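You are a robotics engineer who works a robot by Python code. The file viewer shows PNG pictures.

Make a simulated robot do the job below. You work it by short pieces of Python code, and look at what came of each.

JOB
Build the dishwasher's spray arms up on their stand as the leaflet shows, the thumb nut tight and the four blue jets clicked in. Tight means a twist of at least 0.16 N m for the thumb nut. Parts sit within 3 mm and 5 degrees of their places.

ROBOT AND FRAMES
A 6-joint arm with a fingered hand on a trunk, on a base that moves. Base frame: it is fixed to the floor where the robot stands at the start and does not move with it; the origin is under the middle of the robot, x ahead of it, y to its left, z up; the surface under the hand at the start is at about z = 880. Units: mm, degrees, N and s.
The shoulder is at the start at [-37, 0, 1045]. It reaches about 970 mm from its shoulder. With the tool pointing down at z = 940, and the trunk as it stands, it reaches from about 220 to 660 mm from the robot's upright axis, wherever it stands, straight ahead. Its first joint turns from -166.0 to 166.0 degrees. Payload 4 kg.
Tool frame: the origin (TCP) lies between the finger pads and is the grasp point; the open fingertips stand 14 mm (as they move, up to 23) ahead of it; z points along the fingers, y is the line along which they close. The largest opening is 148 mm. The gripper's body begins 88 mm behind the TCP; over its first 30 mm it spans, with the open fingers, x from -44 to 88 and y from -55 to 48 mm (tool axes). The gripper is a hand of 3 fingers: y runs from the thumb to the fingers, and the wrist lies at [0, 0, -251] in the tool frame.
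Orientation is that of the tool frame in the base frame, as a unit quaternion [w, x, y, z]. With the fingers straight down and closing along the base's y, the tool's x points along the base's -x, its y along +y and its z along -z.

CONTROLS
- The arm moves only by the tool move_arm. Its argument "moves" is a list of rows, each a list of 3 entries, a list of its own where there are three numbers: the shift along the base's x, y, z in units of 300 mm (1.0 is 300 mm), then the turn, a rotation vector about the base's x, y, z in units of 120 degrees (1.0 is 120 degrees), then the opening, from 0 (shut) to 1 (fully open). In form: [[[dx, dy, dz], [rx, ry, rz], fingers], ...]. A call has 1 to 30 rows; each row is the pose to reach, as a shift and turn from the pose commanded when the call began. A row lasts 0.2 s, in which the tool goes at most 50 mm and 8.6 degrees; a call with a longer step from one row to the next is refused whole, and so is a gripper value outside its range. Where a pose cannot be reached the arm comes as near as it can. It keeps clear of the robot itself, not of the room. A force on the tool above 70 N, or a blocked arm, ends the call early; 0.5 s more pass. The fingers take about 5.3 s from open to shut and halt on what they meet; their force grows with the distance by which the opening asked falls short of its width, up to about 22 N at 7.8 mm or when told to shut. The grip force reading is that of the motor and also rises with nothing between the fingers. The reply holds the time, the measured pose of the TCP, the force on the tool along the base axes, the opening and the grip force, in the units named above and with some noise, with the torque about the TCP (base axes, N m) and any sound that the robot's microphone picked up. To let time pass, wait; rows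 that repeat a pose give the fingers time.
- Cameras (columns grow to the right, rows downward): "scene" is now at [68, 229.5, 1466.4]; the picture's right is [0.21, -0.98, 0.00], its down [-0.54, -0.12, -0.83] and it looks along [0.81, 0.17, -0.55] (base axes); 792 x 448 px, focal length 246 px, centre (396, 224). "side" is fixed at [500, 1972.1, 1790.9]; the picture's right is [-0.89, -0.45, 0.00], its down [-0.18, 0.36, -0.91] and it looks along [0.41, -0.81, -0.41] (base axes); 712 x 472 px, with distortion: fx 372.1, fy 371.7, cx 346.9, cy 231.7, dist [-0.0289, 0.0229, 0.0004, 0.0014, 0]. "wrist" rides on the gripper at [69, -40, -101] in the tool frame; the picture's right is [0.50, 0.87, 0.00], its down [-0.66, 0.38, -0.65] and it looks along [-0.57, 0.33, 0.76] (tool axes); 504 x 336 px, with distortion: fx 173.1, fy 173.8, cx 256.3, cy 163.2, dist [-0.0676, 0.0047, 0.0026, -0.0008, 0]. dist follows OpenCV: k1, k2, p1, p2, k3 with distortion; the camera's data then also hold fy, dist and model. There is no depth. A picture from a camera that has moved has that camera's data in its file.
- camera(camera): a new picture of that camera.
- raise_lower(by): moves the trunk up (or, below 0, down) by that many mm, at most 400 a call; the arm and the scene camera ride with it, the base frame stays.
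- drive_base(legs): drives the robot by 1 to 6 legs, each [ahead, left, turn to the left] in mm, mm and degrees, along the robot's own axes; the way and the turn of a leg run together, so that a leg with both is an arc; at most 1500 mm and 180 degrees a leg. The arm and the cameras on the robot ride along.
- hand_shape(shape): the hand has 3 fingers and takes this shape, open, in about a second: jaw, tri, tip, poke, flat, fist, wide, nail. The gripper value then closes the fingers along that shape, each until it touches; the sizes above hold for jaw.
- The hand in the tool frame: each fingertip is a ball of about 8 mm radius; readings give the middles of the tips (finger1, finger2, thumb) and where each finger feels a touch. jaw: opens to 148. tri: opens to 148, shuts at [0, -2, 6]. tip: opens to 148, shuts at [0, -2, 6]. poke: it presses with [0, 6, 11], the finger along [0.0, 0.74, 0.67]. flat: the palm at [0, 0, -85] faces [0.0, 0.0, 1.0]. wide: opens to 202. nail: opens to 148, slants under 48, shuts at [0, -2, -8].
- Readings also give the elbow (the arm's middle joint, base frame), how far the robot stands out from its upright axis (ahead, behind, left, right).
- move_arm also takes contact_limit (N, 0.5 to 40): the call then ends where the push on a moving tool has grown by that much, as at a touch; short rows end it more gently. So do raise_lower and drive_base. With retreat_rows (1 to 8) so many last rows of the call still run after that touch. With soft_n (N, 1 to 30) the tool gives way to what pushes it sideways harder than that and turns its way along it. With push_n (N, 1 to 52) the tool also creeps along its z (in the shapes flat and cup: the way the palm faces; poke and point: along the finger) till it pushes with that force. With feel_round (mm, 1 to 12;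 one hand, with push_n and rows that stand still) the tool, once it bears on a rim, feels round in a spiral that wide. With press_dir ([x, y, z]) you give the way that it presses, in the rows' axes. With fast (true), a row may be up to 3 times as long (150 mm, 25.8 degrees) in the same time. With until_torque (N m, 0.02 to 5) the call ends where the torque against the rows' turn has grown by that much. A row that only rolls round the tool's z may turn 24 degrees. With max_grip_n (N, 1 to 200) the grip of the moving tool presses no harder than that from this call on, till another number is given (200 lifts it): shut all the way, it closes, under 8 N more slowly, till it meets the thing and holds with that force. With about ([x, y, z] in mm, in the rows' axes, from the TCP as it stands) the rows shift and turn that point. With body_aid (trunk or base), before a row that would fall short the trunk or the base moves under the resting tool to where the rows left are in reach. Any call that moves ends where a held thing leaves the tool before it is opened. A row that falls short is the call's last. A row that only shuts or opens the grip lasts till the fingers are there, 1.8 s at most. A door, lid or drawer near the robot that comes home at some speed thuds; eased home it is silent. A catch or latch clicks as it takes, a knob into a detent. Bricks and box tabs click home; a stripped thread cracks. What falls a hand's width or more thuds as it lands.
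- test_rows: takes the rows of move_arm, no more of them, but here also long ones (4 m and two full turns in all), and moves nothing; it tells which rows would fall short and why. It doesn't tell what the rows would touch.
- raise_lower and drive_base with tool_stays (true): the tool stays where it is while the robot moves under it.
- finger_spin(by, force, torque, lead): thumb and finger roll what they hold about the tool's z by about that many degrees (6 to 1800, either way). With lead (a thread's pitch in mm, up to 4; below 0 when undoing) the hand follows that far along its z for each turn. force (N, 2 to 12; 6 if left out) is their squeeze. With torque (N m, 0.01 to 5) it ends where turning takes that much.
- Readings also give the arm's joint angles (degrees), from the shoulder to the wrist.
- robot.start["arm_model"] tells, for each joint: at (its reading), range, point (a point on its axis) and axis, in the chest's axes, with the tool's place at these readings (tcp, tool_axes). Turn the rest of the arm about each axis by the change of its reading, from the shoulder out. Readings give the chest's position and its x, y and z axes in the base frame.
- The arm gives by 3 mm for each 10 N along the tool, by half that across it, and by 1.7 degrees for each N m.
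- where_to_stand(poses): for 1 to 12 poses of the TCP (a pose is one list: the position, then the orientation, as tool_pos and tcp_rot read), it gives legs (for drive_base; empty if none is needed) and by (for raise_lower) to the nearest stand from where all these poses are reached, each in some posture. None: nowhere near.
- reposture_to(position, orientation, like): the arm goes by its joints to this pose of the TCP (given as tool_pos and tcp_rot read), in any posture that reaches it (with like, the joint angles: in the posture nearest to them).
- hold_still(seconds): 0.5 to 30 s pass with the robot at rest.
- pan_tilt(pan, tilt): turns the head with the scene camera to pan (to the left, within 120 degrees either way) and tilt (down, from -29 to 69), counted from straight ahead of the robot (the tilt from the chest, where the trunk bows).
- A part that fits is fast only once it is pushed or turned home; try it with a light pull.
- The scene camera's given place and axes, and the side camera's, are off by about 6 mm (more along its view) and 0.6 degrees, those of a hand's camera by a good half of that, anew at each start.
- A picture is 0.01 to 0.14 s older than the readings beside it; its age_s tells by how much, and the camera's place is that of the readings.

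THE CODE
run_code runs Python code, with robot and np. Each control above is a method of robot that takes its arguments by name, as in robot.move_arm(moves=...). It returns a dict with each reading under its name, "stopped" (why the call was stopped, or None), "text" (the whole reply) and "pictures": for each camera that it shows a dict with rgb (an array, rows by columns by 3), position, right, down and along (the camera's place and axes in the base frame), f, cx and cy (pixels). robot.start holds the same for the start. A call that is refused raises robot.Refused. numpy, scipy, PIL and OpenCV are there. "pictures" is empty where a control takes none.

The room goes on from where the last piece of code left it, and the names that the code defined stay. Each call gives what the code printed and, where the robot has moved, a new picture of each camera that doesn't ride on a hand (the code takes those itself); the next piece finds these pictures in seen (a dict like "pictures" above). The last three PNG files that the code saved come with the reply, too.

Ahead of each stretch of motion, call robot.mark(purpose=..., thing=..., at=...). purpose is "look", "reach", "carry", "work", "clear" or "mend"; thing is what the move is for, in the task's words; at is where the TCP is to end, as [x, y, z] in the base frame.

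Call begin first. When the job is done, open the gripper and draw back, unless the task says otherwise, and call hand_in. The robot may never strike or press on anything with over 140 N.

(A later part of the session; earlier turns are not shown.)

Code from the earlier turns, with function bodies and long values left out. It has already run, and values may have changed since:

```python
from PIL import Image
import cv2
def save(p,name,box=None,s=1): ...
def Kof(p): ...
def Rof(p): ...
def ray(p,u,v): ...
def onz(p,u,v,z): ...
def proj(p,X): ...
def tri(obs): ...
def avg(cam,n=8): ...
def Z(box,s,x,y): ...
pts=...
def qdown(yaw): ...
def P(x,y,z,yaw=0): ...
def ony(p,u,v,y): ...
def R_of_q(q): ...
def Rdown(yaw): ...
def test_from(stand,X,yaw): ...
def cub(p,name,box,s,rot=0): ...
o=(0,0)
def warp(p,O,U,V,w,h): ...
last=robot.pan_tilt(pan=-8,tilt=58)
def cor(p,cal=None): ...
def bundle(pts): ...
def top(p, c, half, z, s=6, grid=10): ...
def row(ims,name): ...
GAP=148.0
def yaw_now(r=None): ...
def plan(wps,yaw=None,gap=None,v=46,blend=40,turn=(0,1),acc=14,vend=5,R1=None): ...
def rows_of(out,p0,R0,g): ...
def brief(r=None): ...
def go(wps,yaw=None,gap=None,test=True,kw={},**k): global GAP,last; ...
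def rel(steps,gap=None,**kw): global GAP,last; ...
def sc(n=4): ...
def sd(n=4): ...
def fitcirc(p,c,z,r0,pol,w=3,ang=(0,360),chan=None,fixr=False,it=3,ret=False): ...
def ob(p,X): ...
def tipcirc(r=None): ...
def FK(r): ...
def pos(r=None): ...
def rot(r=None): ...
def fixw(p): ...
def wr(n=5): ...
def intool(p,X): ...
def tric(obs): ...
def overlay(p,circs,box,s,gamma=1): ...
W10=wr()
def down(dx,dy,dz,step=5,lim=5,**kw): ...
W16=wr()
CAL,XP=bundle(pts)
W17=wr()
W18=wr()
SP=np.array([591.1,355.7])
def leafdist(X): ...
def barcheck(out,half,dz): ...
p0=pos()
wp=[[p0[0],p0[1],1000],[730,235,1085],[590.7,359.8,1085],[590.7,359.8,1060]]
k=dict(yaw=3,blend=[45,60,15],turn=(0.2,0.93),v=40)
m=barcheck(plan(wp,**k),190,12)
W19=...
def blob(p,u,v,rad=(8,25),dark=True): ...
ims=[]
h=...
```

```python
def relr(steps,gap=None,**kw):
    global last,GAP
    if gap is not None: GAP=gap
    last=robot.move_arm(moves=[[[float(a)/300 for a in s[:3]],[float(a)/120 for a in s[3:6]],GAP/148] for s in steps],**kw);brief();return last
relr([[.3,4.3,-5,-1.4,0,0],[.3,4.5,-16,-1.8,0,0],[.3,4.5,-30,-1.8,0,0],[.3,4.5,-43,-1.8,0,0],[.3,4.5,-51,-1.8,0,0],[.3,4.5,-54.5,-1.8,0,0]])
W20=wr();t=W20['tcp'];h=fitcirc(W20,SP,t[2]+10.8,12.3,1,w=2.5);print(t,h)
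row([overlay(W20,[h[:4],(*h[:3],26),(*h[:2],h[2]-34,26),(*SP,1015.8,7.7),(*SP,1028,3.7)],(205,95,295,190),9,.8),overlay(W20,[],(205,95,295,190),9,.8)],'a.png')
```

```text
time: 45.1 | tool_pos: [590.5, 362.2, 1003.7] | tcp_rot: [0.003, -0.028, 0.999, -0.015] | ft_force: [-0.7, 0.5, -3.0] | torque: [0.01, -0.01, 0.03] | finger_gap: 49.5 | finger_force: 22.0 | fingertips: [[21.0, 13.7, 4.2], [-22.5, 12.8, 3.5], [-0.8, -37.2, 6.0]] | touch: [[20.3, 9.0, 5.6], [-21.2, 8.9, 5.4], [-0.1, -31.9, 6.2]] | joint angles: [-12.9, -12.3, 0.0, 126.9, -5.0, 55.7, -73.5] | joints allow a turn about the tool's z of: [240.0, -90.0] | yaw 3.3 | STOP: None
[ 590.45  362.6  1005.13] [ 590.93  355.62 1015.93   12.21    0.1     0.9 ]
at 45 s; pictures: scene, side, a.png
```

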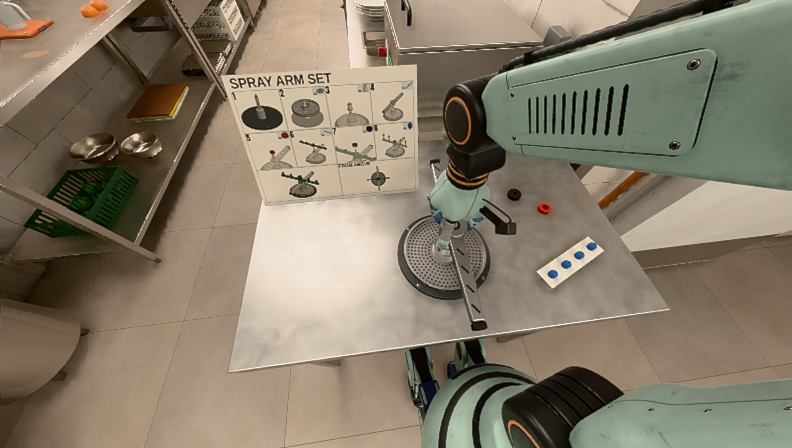

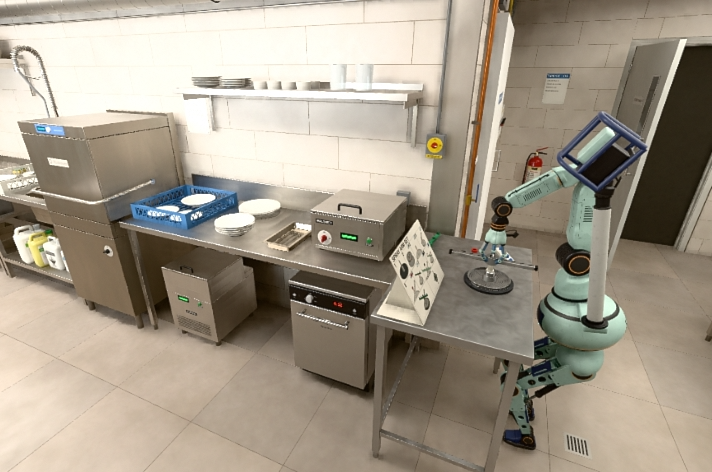

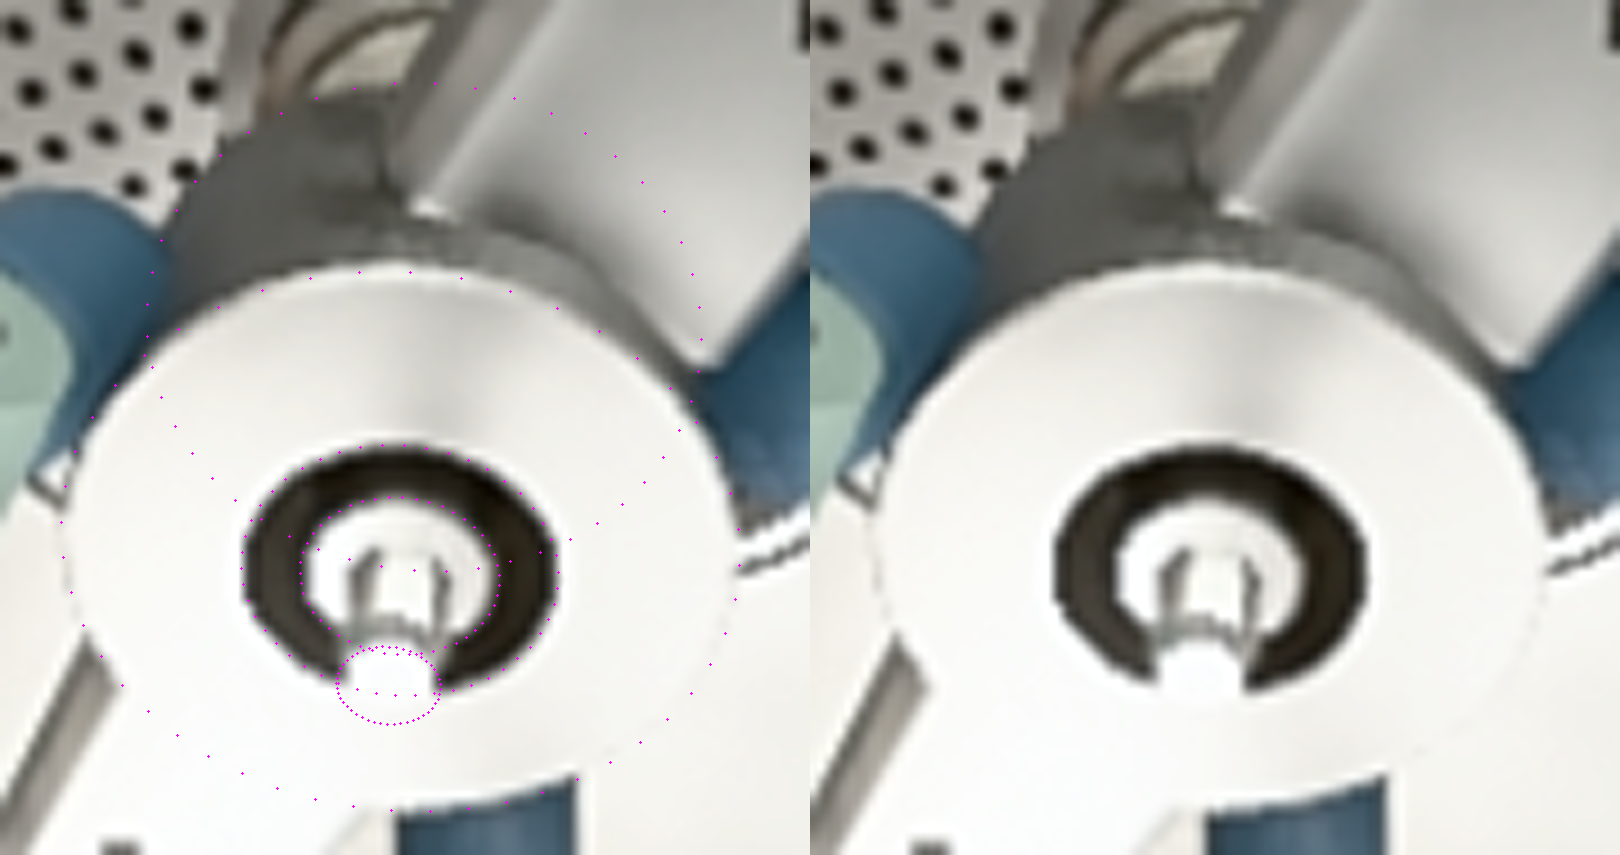

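```python
down(0.1,0,-42,lim=6,step=4)
W21=wr();save(W21,'a.png',None,3);print(pos())
```

```text
time: 47.8 | tool_pos: [590.0, 363.2, 970.4] | tcp_rot: [0.003, -0.028, 0.999, -0.015] | ft_force: [-0.3, 0.1, -1.6] | torque: [0.04, 0.03, 0.02] | finger_gap: 49.5 | finger_force: 22.3 | fingertips: [[21.0, 13.7, 4.2], [-21.7, 13.3, 4.8], [-0.8, -37.2, 6.0]] | touch: [[19.9, 9.2, 5.1], [-21.2, 7.9, 4.7], [-0.5, -31.9, 5.8]] | joint angles: [-12.7, -9.1, 0.0, 130.1, -5.3, 49.3, -73.0] | joints allow a turn about the tool's z of: [240.0, -100.0] | stopped in row 11: the force on the tool changed by as much as was asked; the commanded pose now lies on the row's line, as far along as the tool got | yaw 3.2 | STOP: stopped in row 11: the force on the tool changed by as much as was asked; the commanded pose now lies on the row's line, as far along as the tool got
[590.47 363.39 970.36]
at 48 s; pictures: scene, side, a.png
```

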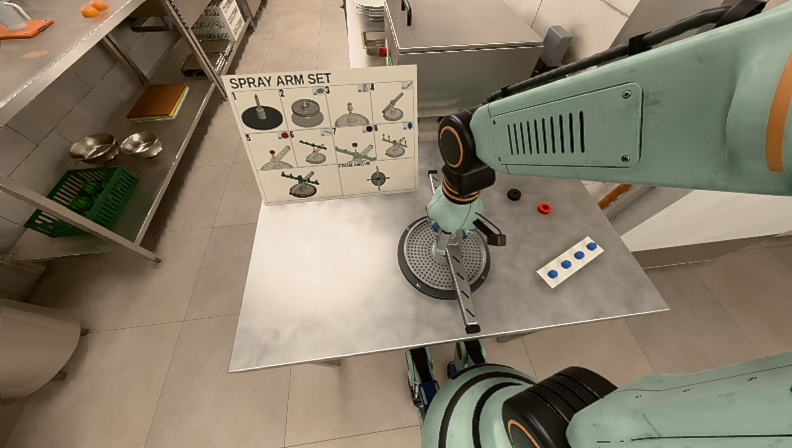

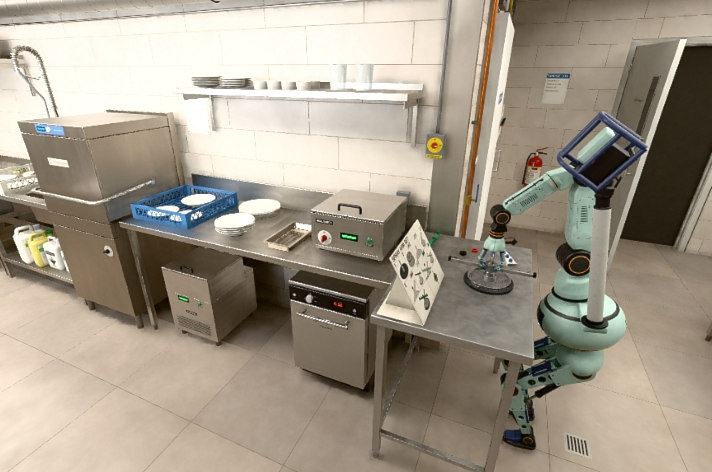

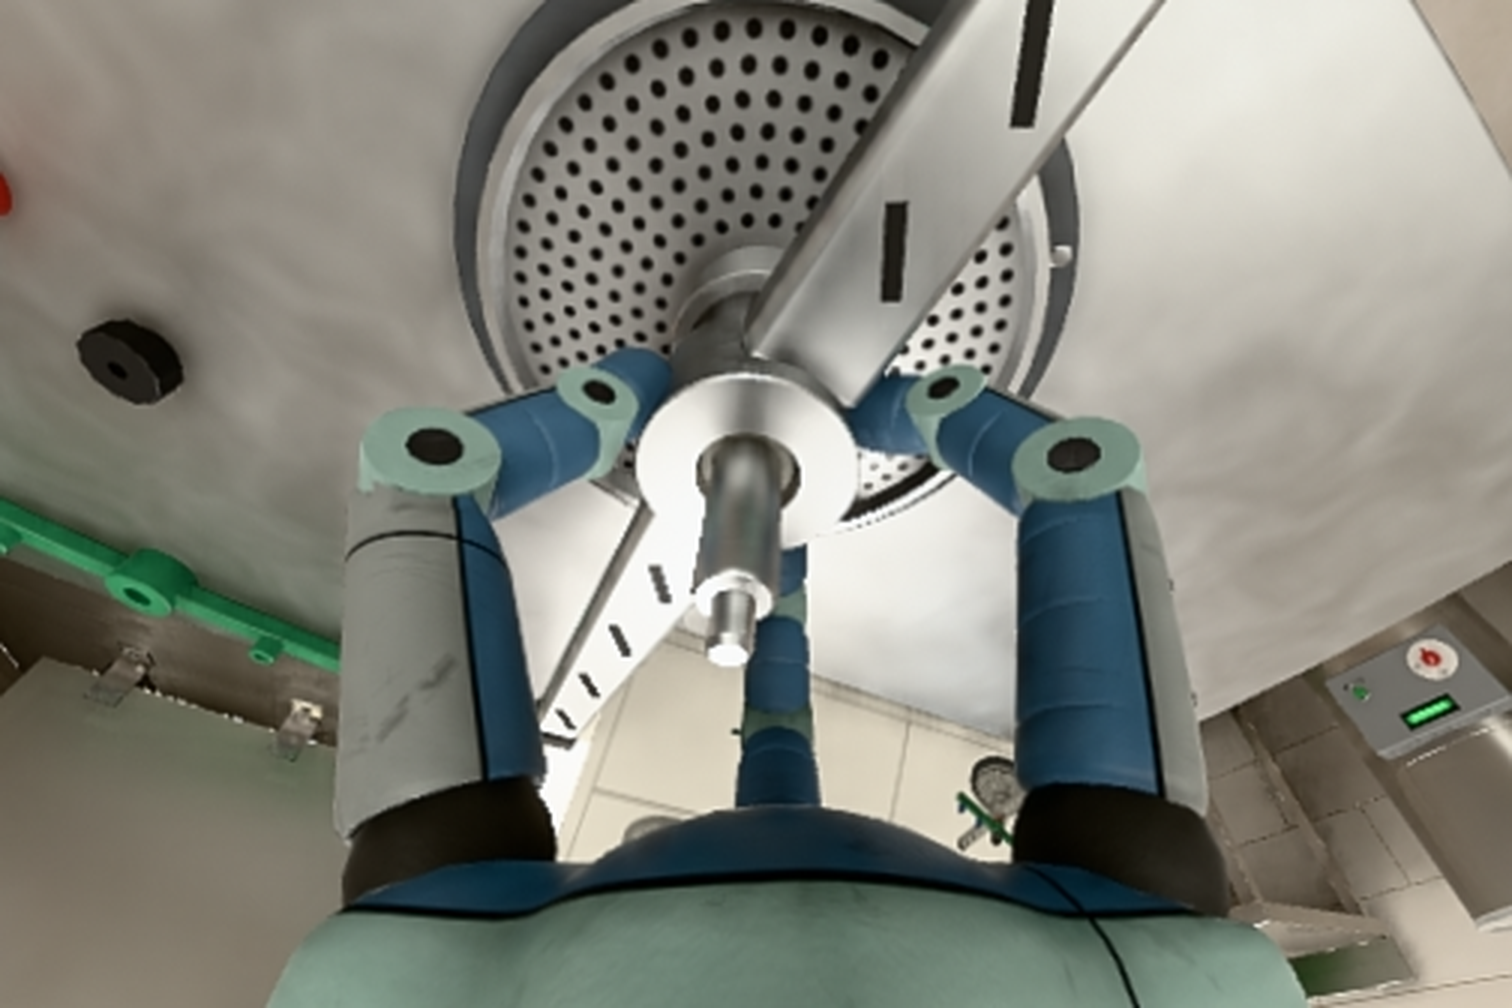

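```python
print(fitcirc(W10,XP['red'],XP['red'][2],17,-1,chan=[1,-1,0],ang=(0,150)),fitcirc(W10,XP['red'],XP['red'][2],8.2,1))
robot.mark(purpose='clear',thing='steel spray arm',at=[591,360,1055])
rel([[0,0,0]],gap=74)
W22=wr()
robot.mark(purpose='reach',thing='red spacer',at=[703,61,897])
def go(wps,yaw=None,gap=None,test=True,kw={},gz=None,**k):
    # gz: the new opening is asked for only once the tool has been above this height
    global last,GAP
    out=plan(wps,yaw,**k)
    g=GAP if gap is None else gap
    p0,R0=pos(),rot()
    if test:
        t=robot.test_rows(moves=rows_of(out[::-1][::int(np.ceil(len(out)/30))][::-1],p0,R0,g/148))['text']
        if not t.startswith('every'): raise Exception(t)
    zs=np.maximum.accumulate([p[2] for p,R in out]);G=[g if gz is None or z>gz else GAP for z in zs];GAP=g
    while out:
        ch,out=out[:30],out[30:];rows=rows_of(ch,p0,R0,0)
        for r_ in rows: r_[2]=float(G.pop(0))/148
        last=robot.move_arm(moves=rows,**kw);p0,R0=ch[-1]
        if last['stopped']: break
    brief();return last
go([[590.5,361,1085],[695,85,1000],[703,61,965],[703,61,922]],yaw=0,gap=46,blend=[30,60,20],gz=1040)
W23=wr();save(W23,'a.png',None,3);print(W23['tcp'])
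for z in (892,894,896): print(fitcirc(W23,XP['red'],z,8.2,1,chan=[1,0,0]),fitcirc(W23,XP['red'],z,17,-1,chan=[1,-1,0],ang=(-50,110)))
print(fitcirc(W23,XP['red'],882.5,17,-1,chan=[1,-1,0],ang=(140,280)))
```

```text
[702.72  60.65 893.76  15.81   0.03   1.  ] [702.91  61.06 893.76   8.27   0.1    1.  ]
time: 49.0 | tool_pos: [590.0, 363.2, 970.4] | tcp_rot: [0.003, -0.028, 0.999, -0.015] | ft_force: [-1.3, 0.1, -0.3] | mean force: [-0.16, -0.03, -0.38] | torque: [0.01, 0.01, -0.01] | finger_gap: 74.8 | finger_force: 0.2 | fingertips: [[40.3, 23.3, 5.5], [-38.2, 21.5, 5.7], [1.0, -46.4, 5.8]] | joint angles: [-12.7, -9.1, 0.0, 130.1, -5.4, 49.2, -72.9] | joints allow a turn about the tool's z of: [240.0, -100.0] | yaw 3.2 | STOP: None
time: 52.2 | tool_pos: [703.8, 62.2, 921.5] | tcp_rot: [-0.001, -0.003, 1.0, 0.001] | ft_force: [0.2, 0.1, 0.9] | torque: [-0.01, 0.0, 0.01] | finger_gap: 47.0 | finger_force: 0.0 | fingertips: [[27.1, 15.3, 6.2], [-26.4, 16.2, 5.1], [-0.2, -29.3, 5.5]] | joint angles: [33.3, 17.1, 0.0, 104.3, 7.5, 50.4, -123.8] | joints allow a turn about the tool's z of: [290.0, -50.0] | yaw 0.3 | STOP: None
[703.1   61.61 921.77]
[704.12  61.84 892.     8.32   0.1    1.  ] [703.92  61.8  892.    15.83   0.1    1.  ]
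[703.09  61.21 894.     8.2    0.09   1.  ] [702.9   61.18 894.    15.59   0.09   1.  ]
[702.05  60.59 896.     8.07   0.09   1.  ] [701.88  60.57 896.    15.34   0.09   1.  ]
[701.97  60.53 882.5   15.13   0.09   1.  ]
at 52 s; pictures: scene, side, a.png
```

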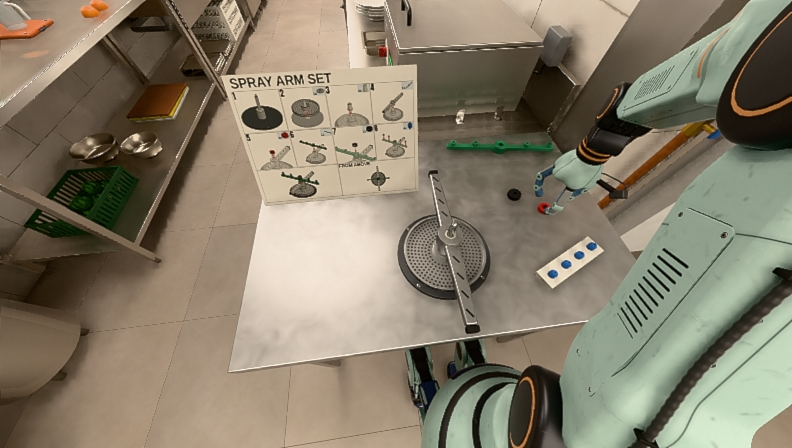

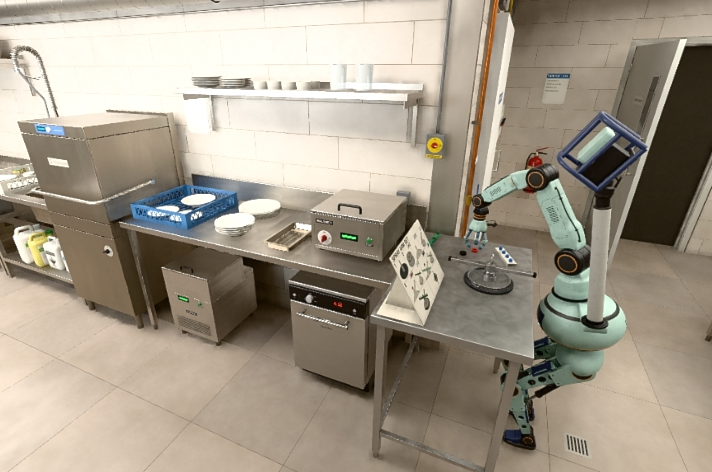

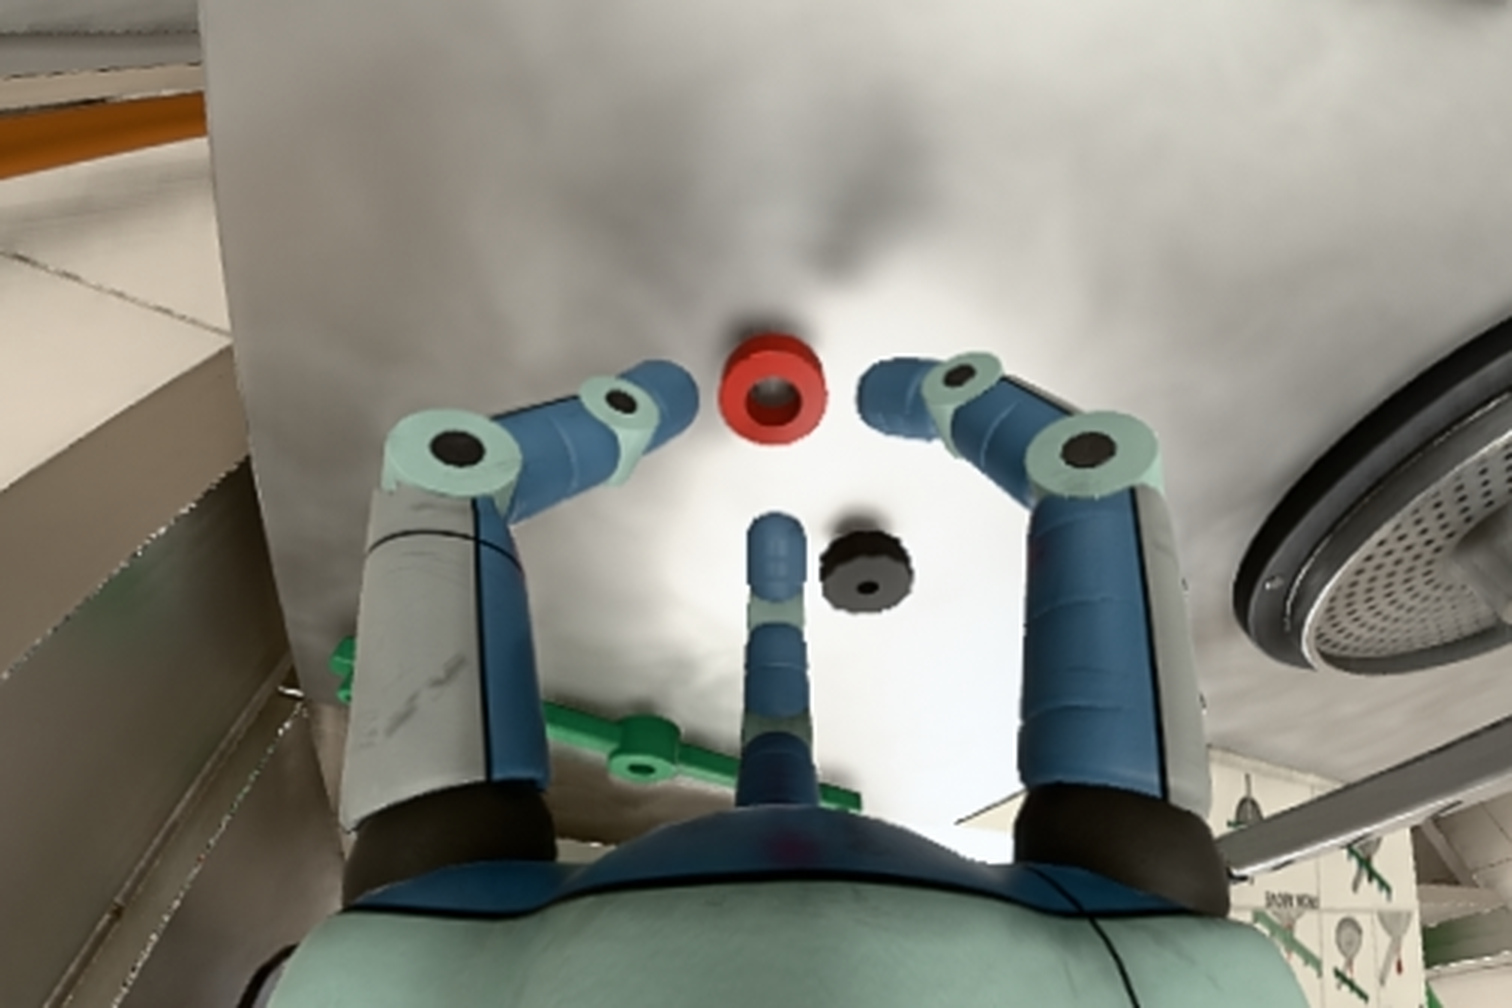

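```python
rel([[0,0,-5],[0,0,-10],[0,0,-15],[0,0,-20],[0,0,-23],[0,0,-25],[0,0,-26.3]],gap=42,contact_limit=3)
W24=wr()
rel([[0,0,0]],gap=0,max_grip_n=10)
W25=wr();cub(W25,'a.png',(190,100,320,220),8)
for z in (892,894): print(fitcirc(W24,XP['red'],z,8.2,1,chan=[1,0,0]),intool(W25,fitcirc(W25,XP['red'],z,8.2,1,chan=[1,0,0],w=4)))
print(W25['tcp'])
```

```text
time: 54.0 | tool_pos: [702.3, 60.8, 895.2] | tcp_rot: [-0.001, -0.003, 1.0, 0.001] | ft_force: [-0.8, -0.1, 1.3] | torque: [0.04, -0.03, -0.03] | finger_gap: 41.4 | finger_force: 0.0 | fingertips: [[24.2, 14.4, 6.1], [-25.5, 14.2, 6.3], [0.5, -28.9, 5.9]] | touch: [[23.7, 13.5, 15.3], [-26.0, 10.9, 14.8], -] | joint angles: [33.0, 19.4, 0.0, 105.6, 7.8, 46.8, -124.1] | joints allow a turn about the tool's z of: [290.0, -40.0] | yaw 0.4 | STOP: None
time: 55.3 | tool_pos: [702.4, 60.8, 895.0] | tcp_rot: [-0.001, -0.003, 1.0, 0.001] | ft_force: [0.4, 0.7, 0.1] | mean force: [-0.18, -0.15, 0.91] | torque: [-0.02, 0.01, -0.01] | finger_gap: 27.3 | finger_force: 9.9 | fingertips: [[17.9, 11.8, 5.8], [-17.4, 11.0, 5.3], [0.2, -20.8, 6.2]] | touch: [[13.5, 6.6, 6.2], [-12.7, 7.3, 5.8], [0.4, -15.7, 5.6]] | joint angles: [33.0, 19.4, 0.0, 105.6, 7.8, 46.8, -124.1] | joints allow a turn about the tool's z of: [290.0, -40.0] | yaw 0.4 | STOP: None
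[703.93  61.66 892.     8.44   0.1    1.  ] [-1.38  1.22  3.44]
[702.65  60.88 894.     8.29   0.05   1.  ] [-0.07  0.44  1.44]
[703.11  61.55 895.44]
at 55 s; pictures: scene, side, a.png
```

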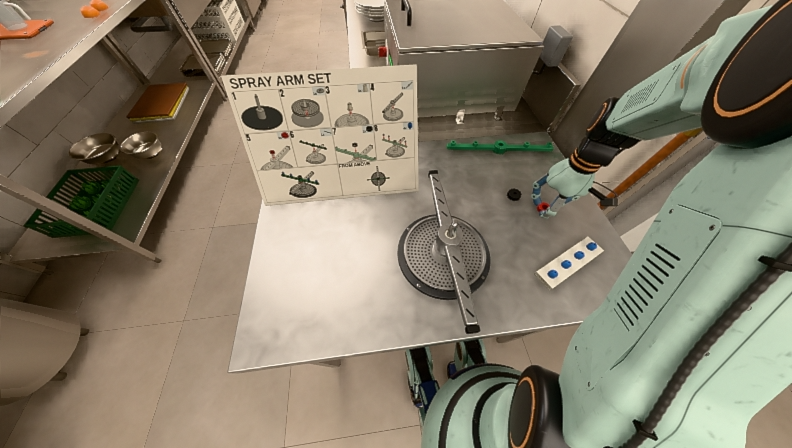

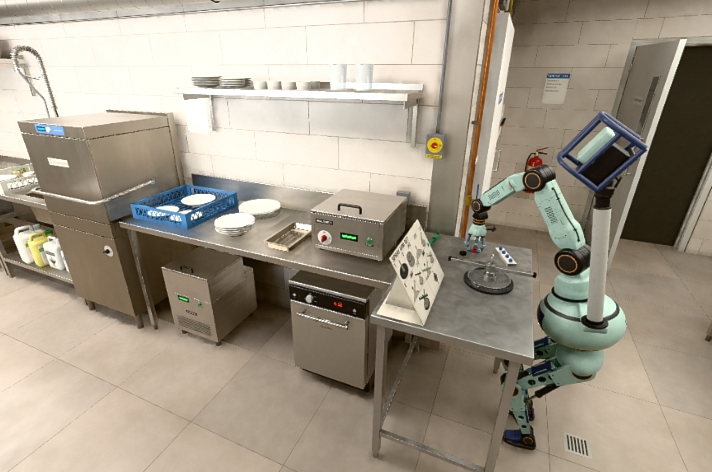

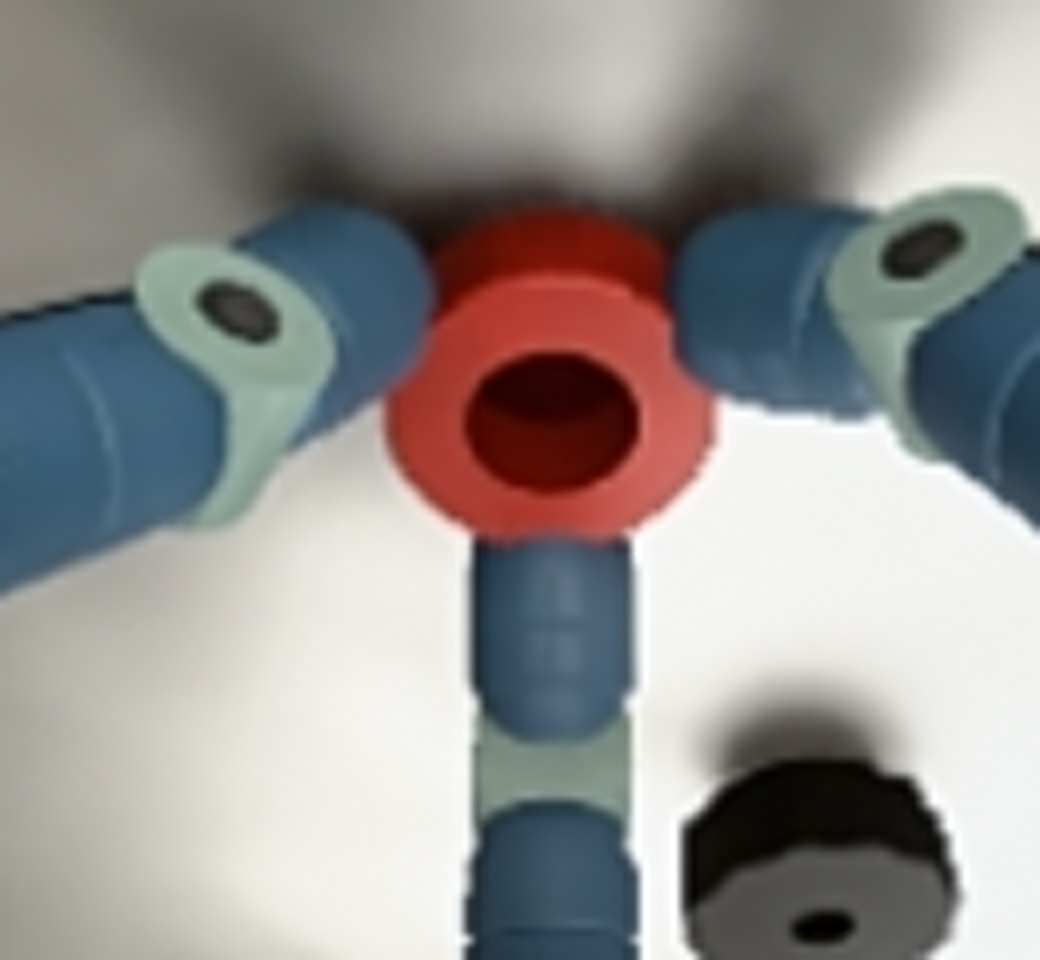

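```python
robot.mark(purpose='carry',thing='red spacer',at=[591,355,995])
go([[703.1,61.5,970],[625,265,1070],[591.1,355.5,1070],[591.1,355.5,1047]],yaw=0,blend=[40,60,15],acc=12)
W26=wr();t=W26['tcp'];print(t,np.degrees((rot()*Rdown(0).inv()).as_rotvec()))
h=fitcirc(W26,t,t[2]-1.2,8.25,1,w=4,chan=[1,0,0]);print(h,intool(W26,h))
Image.fromarray(overlay(W26,[h[:4],(*h[:3],15.8),(*h[:2],h[2]-12,15.8),(*SP,981,26),(*SP,981,12.3),(*SP,1000,7.7)],(200,70,315,180),9,1)).save('a.png')
print(fitcirc(W26,SP,981,12.3,1,ang=(130,290),fixr=True))
```

```text
time: 58.3 | tool_pos: [590.1, 354.2, 1046.5] | tcp_rot: [0.003, 0.0, 1.0, 0.0] | ft_force: [-0.4, 1.1, 0.2] | torque: [0.03, -0.01, 0.02] | finger_gap: 27.3 | finger_force: 9.1 | fingertips: [[17.9, 9.4, 6.4], [-18.9, 10.0, 6.5], [0.4, -20.7, 5.9]] | touch: [[14.0, 6.9, 5.6], [-13.9, 6.9, 6.7], [0.1, -16.4, 5.8]] | joint angles: [-10.2, -15.8, 0.0, 123.0, -2.2, 62.3, -74.6] | joints allow a turn about the tool's z of: [240.0, -90.0] | yaw -0.1 | STOP: None
[ 590.42  354.81 1046.06] [-0.05 -0.31 -0.13]
[ 590.63  355.03 1044.86    8.25    0.07    0.94] [-0.2   0.23  1.2 ]
[592.05 354.84 981.    12.3    0.1    1.  ]
at 58 s; pictures: scene, side, a.png
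```

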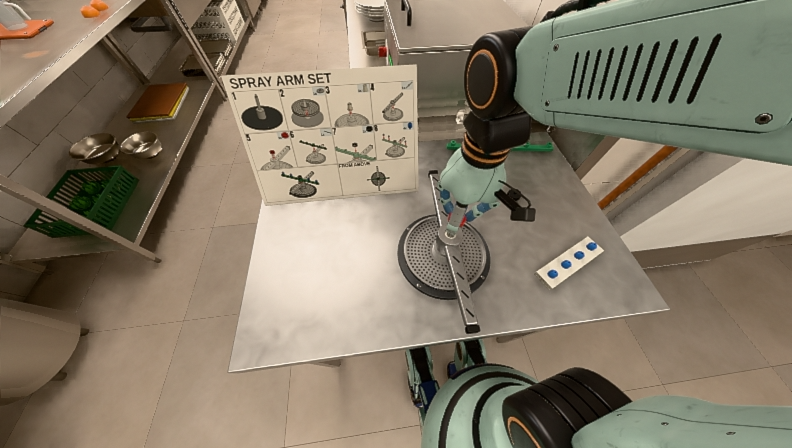

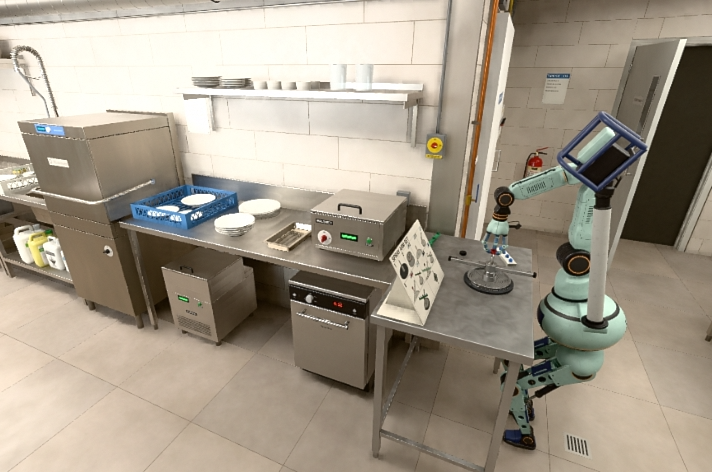

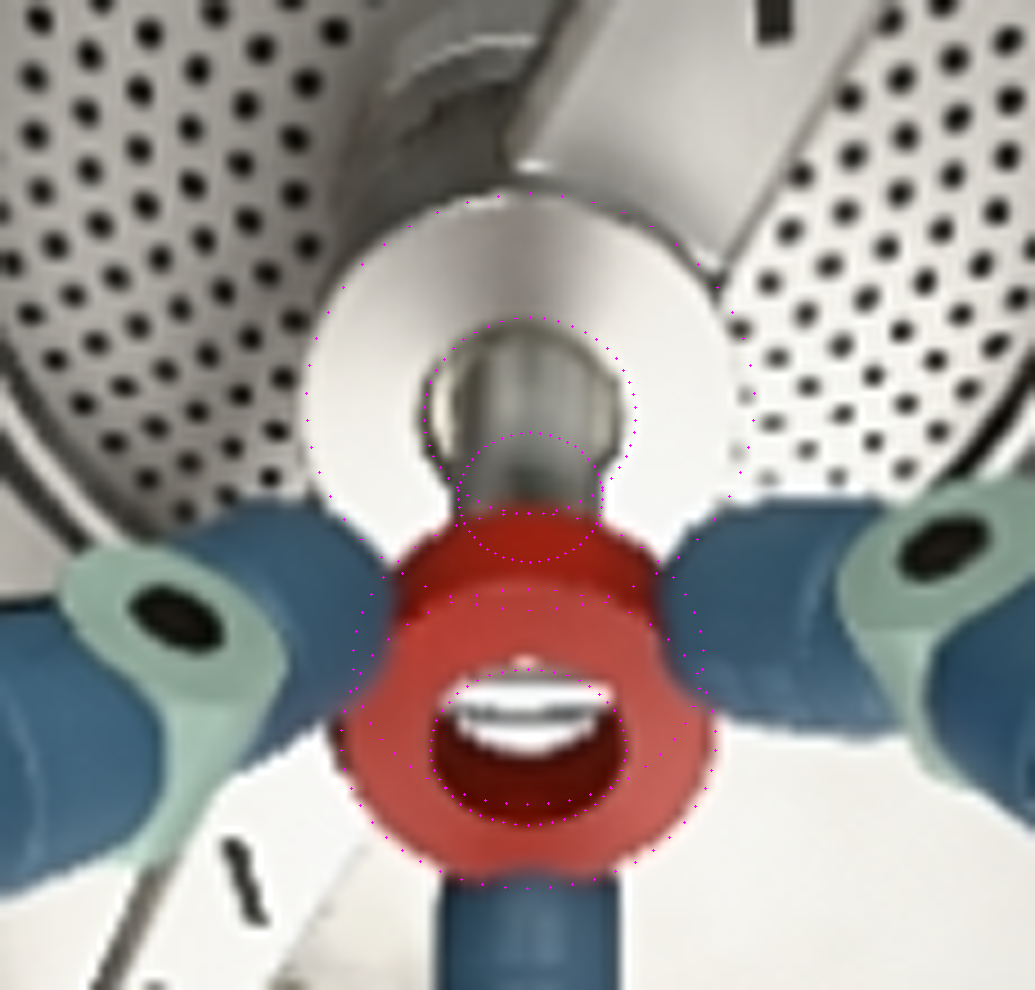

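```python
down(0.6,0.35,-54,lim=4,step=4.5)
W27=wr();save(W27,'a.png',None,3);print(pos())
```

```text
time: 61.6 | tool_pos: [591.1, 356.6, 994.0] | tcp_rot: [0.003, 0.0, 1.0, 0.0] | ft_force: [-0.1, -0.7, 0.1] | torque: [0.0, 0.0, 0.01] | finger_gap: 28.2 | finger_force: 10.0 | fingertips: [[17.8, 10.3, 5.2], [-18.5, 10.0, 5.0], [0.4, -20.7, 5.9]] | touch: [[13.1, 6.1, 6.2], [-14.0, 6.7, 5.1], [0.3, -17.9, 5.6]] | joint angles: [-9.9, -12.0, 0.0, 128.5, -2.3, 53.0, -74.5] | joints allow a turn about the tool's z of: [240.0, -90.0] | stopped in row 12: the force on the tool changed by as much as was asked; the commanded pose now lies on the row's line, as far along as the tool got | yaw -0.2 | STOP: stopped in row 12: the force on the tool changed by as much as was asked; the commanded pose now lies on the row's line, as far along as the tool got
[590.88 355.67 994.46]
at 62 s; pictures: scene, side, a.png
```

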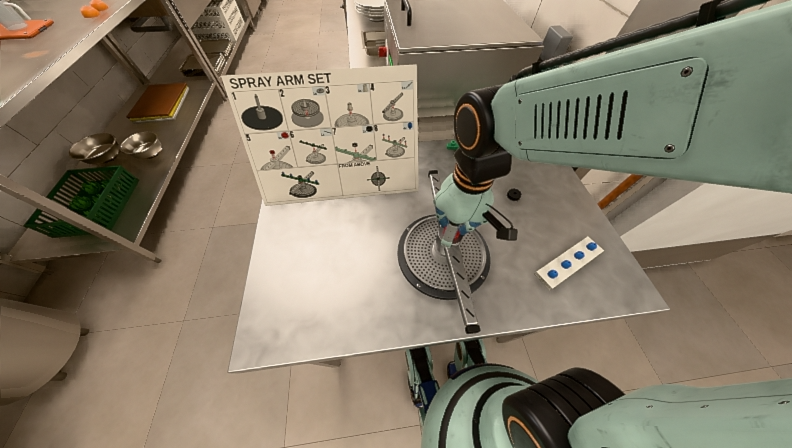

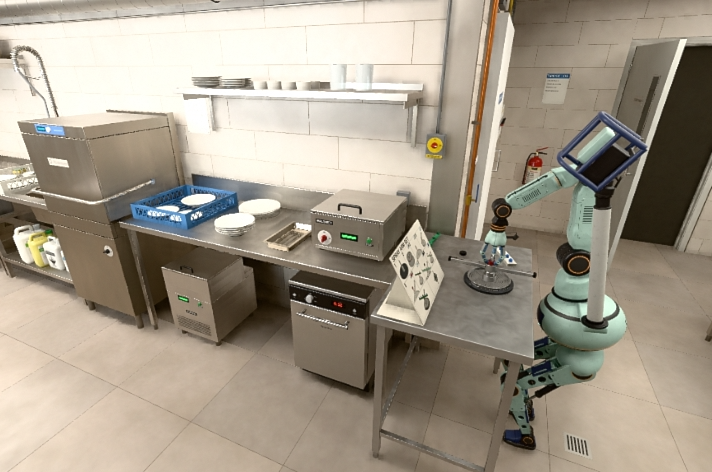

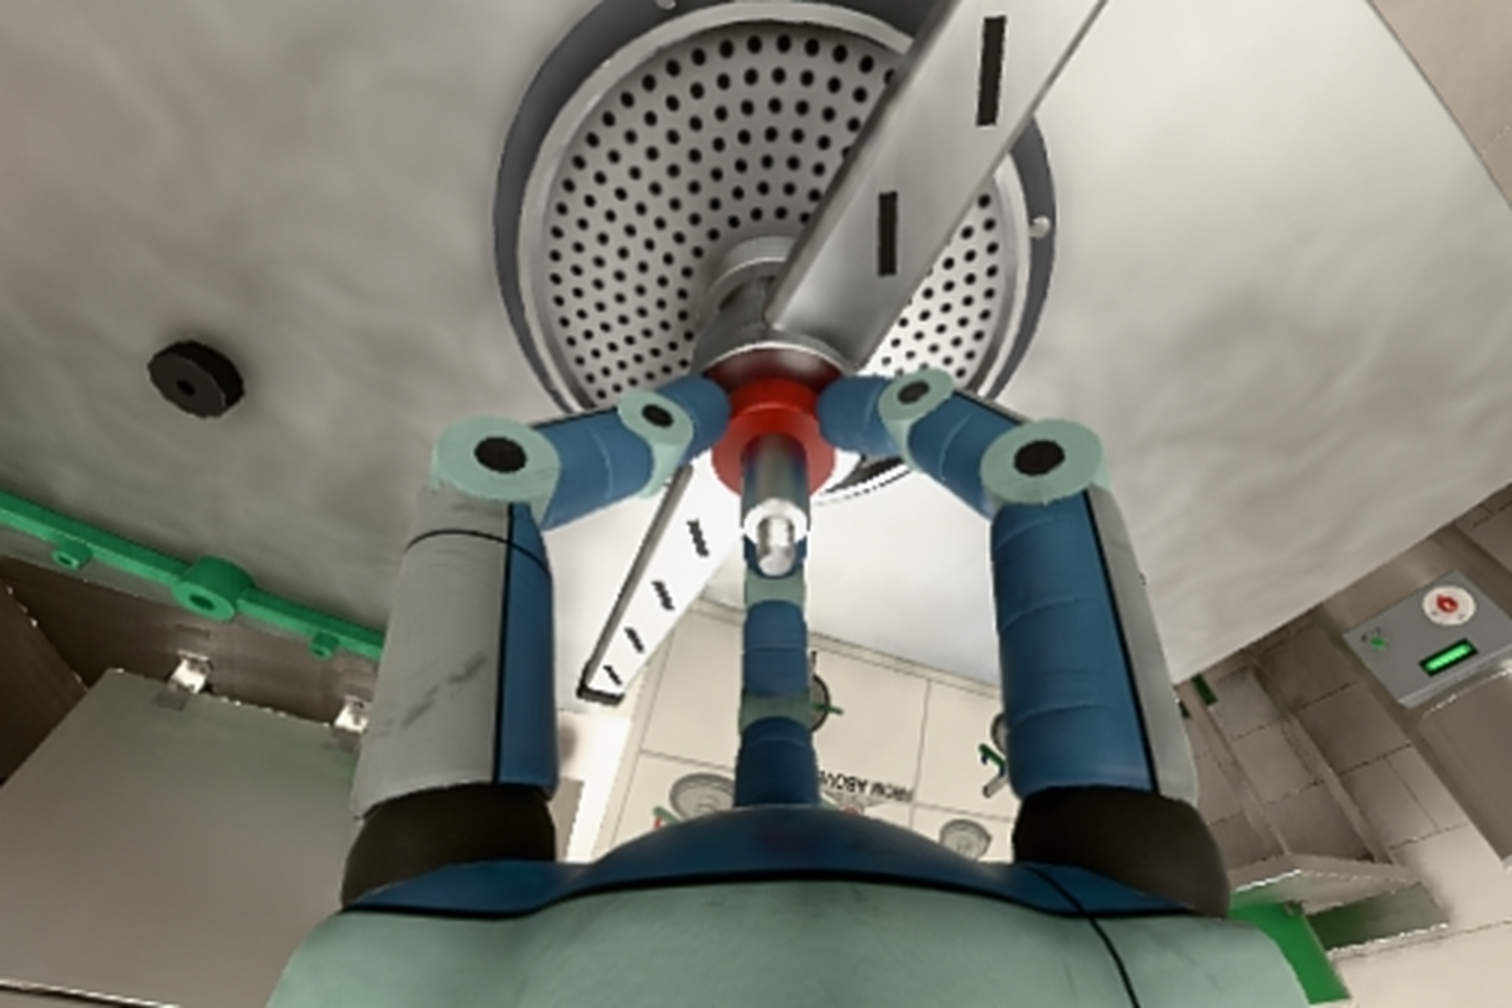

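```python
robot.mark(purpose='clear',thing='red spacer',at=[591,356,1055])
rel([[0,0,0]],gap=42)
W28=wr()
robot.mark(purpose='reach',thing='green spray arm',at=[943,114,900])
go([[590.9,355.7,1085],[780,220,1040],[943,114,975],[943,114,932]],yaw=-95.5,gap=68,blend=[30,70,22],turn=(0.06,0.95))
W29=wr();save(W29,'a.png',None,3);print(W29['tcp'],last['chest position'])
GC=[0,1,0]
for z in (904,906,908): print(fitcirc(W29,XP['green'],z,8.2,1,chan=GC),fitcirc(W29,XP['green'],z,19,-1,chan=[-1,1,0],ang=[(-70,30),(-170,-125)]))
Image.fromarray(top(W29,XP['green'],100,900,6)[350:850]).save('b.png')
```

```text
time: 62.8 | tool_pos: [591.5, 354.9, 993.4] | tcp_rot: [0.003, 0.0, 1.0, 0.0] | ft_force: [-0.4, 0.4, 0.5] | mean force: [-0.23, -0.13, 0.46] | torque: [-0.01, -0.01, 0.02] | finger_gap: 43.0 | finger_force: 0.1 | fingertips: [[26.3, 14.8, 5.8], [-24.8, 14.7, 5.9], [-0.2, -29.9, 5.9]] | joint angles: [-9.9, -11.8, 0.0, 128.3, -2.3, 53.0, -74.6] | joints allow a turn about the tool's z of: [240.0, -90.0] | yaw -0.1 | STOP: None
time: 66.5 | tool_pos: [942.1, 114.5, 931.1] | tcp_rot: [-0.002, 0.741, 0.671, 0.0] | ft_force: [-0.7, 0.3, 0.1] | torque: [0.02, 0.02, -0.02] | finger_gap: 68.1 | finger_force: 0.0 | fingertips: [[36.4, 21.1, 6.2], [-36.1, 21.3, 5.7], [0.2, -42.1, 6.3]] | joint angles: [19.4, 50.8, 0.0, 38.0, 3.7, 81.5, -9.7] | joints allow a turn about the tool's z of: [180.0, -160.0] | yaw -95.7 | STOP: None
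[942.51 114.25 931.51] [242.2, 280.6, 1051.5]
[942.74 112.92 904.     8.32   0.1    1.  ] [942.45 112.92 904.    19.87   0.09   1.  ]
[942.23 114.03 906.     8.19   0.1    1.  ] [941.95 114.03 906.    19.56   0.09   1.  ]
[941.72 115.14 908.     8.07   0.1    1.  ] [941.43 115.14 908.    19.26   0.09   1.  ]
at 67 s; pictures: scene, side, a.png, b.png
```

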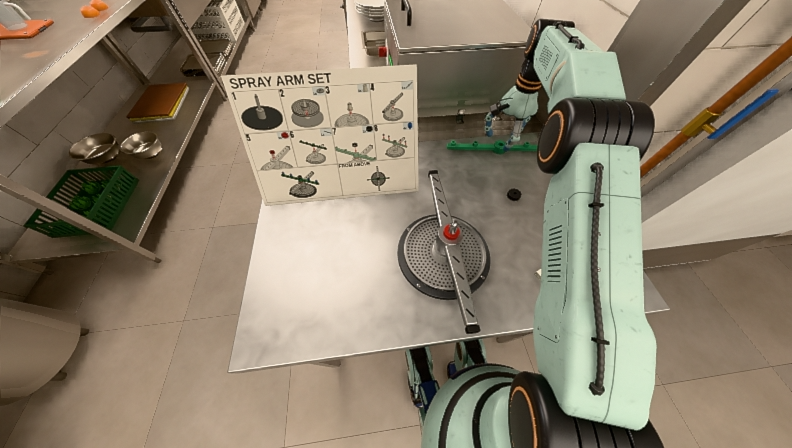

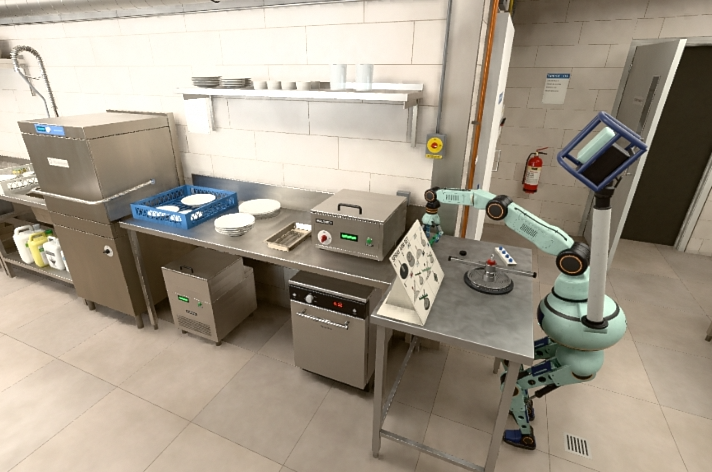

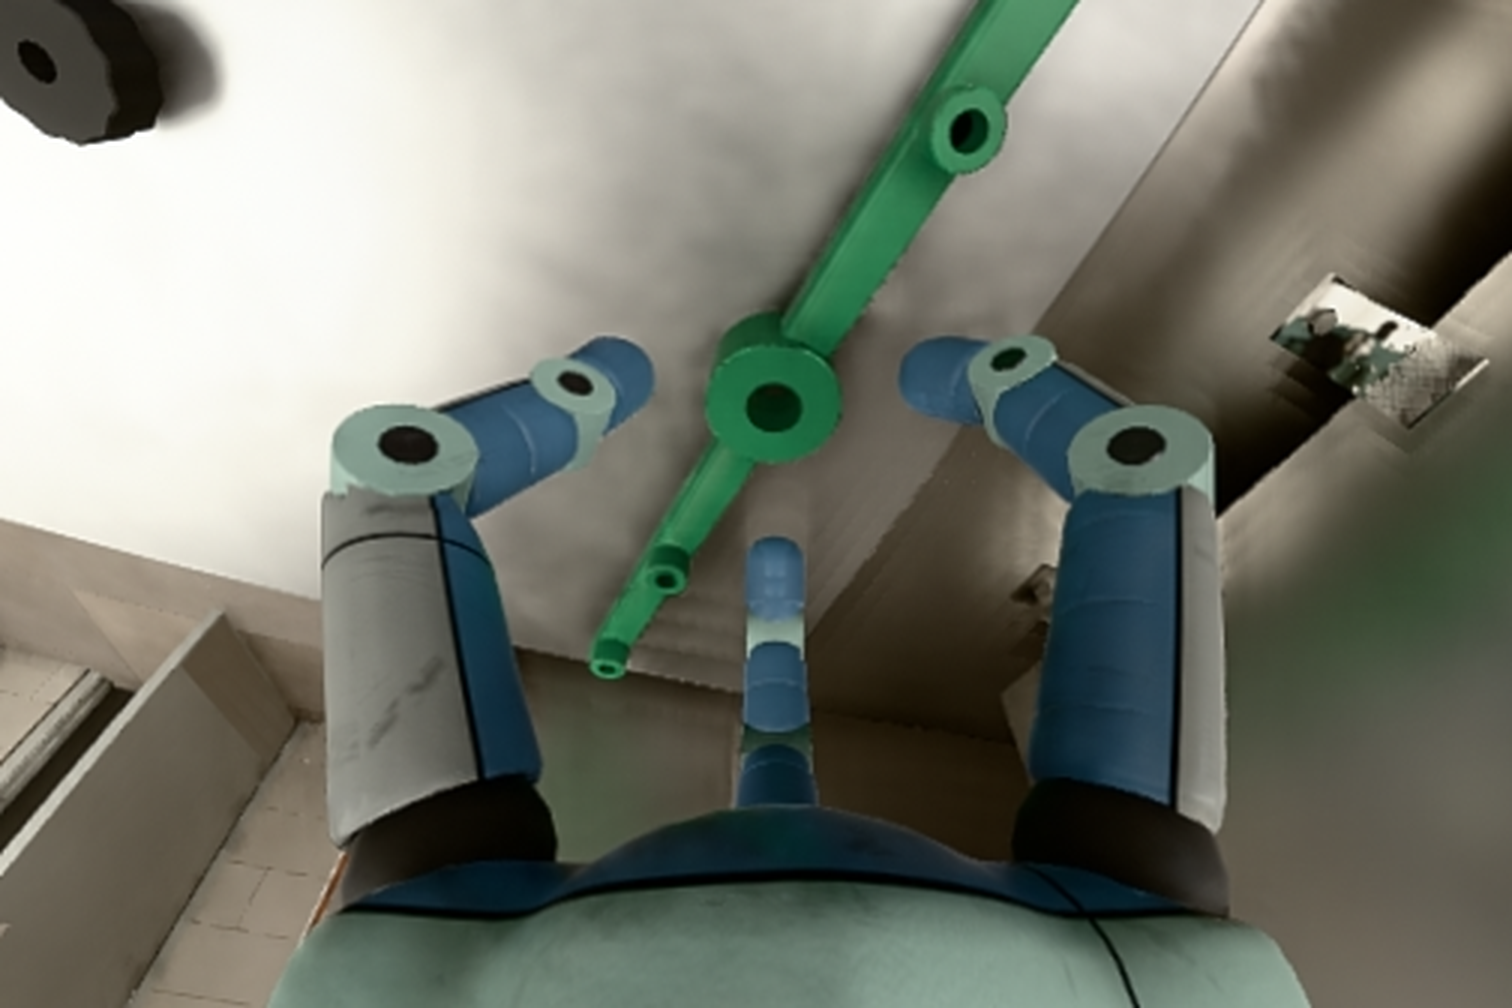

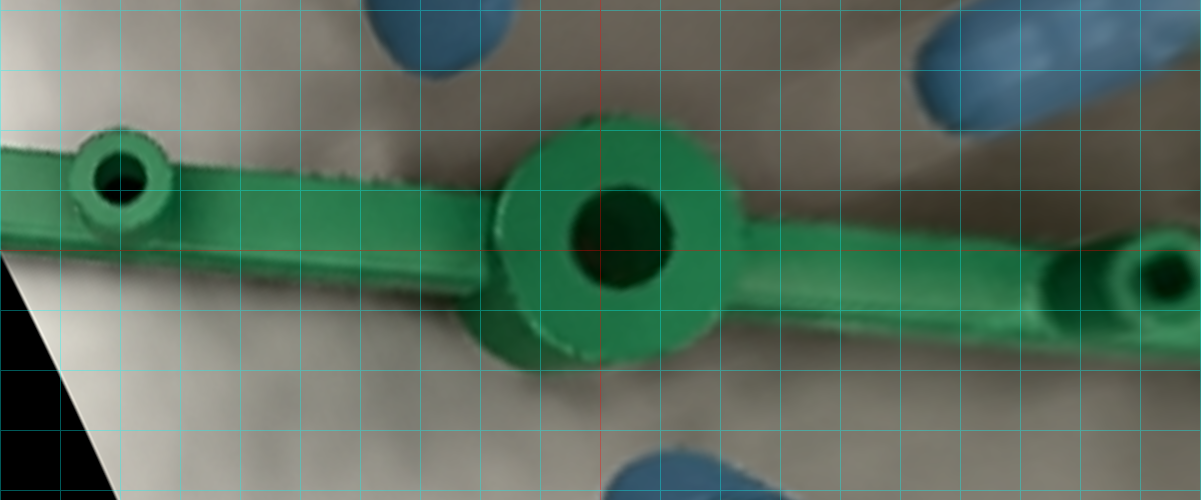

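```python
rel([[0.3,-.1,-9],[0.5,-.2,-21],[0.5,-.2,-28],[0.5,-.2,-31]],gap=58)
W30=wr()
rel([[0,0,0]],gap=0,max_grip_n=14)
W31=wr();save(W31,'a.png',None,3)
for z in (904,906,908): print(fitcirc(W30,XP['green'],z,8.2,1,chan=GC),intool(W31,fitcirc(W31,XP['green'],z,8.2,1,chan=GC,w=4)))
print(W31['tcp'])
```

```text
time: 67.7 | tool_pos: [943.0, 113.5, 899.4] | tcp_rot: [-0.002, 0.741, 0.671, 0.0] | ft_force: [-0.1, 0.2, 0.3] | torque: [-0.02, -0.02, -0.01] | finger_gap: 57.4 | finger_force: 0.1 | fingertips: [[32.4, 18.2, 5.5], [-32.0, 17.5, 6.4], [-0.2, -37.1, 6.6]] | joint angles: [19.3, 51.8, 0.0, 41.2, 3.7, 77.3, -10.0] | joints allow a turn about the tool's z of: [180.0, -160.0] | yaw -95.6 | STOP: None
time: 69.6 | tool_pos: [942.9, 113.5, 899.4] | tcp_rot: [-0.002, 0.741, 0.671, 0.0] | ft_force: [0.0, -0.3, 0.2] | mean force: [0.01, 0.15, 0.09] | torque: [0.0, 0.01, -0.02] | finger_gap: 34.3 | finger_force: 11.3 | fingertips: [[21.1, 12.9, 6.3], [-21.3, 12.9, 6.3], [-0.6, -25.2, 6.0]] | touch: [[16.9, 10.5, 6.1], [-17.0, 9.9, 6.6], [0.4, -21.5, 5.9]] | joint angles: [19.3, 51.8, 0.0, 41.2, 3.7, 77.4, -10.0] | joints allow a turn about the tool's z of: [180.0, -160.0] | yaw -95.6 | STOP: None
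[942.54 112.78 904.     8.32   0.1    1.  ] [-1.15 -0.87 -3.91]
[941.88 114.23 906.     8.16   0.1    1.  ] [ 0.24 -1.66 -5.91]
[941.22 115.67 908.     7.99   0.1    1.  ] [ 1.63 -2.46 -7.9 ]
[942.69 113.18 900.09]
at 70 s; pictures: scene, side, a.png
```

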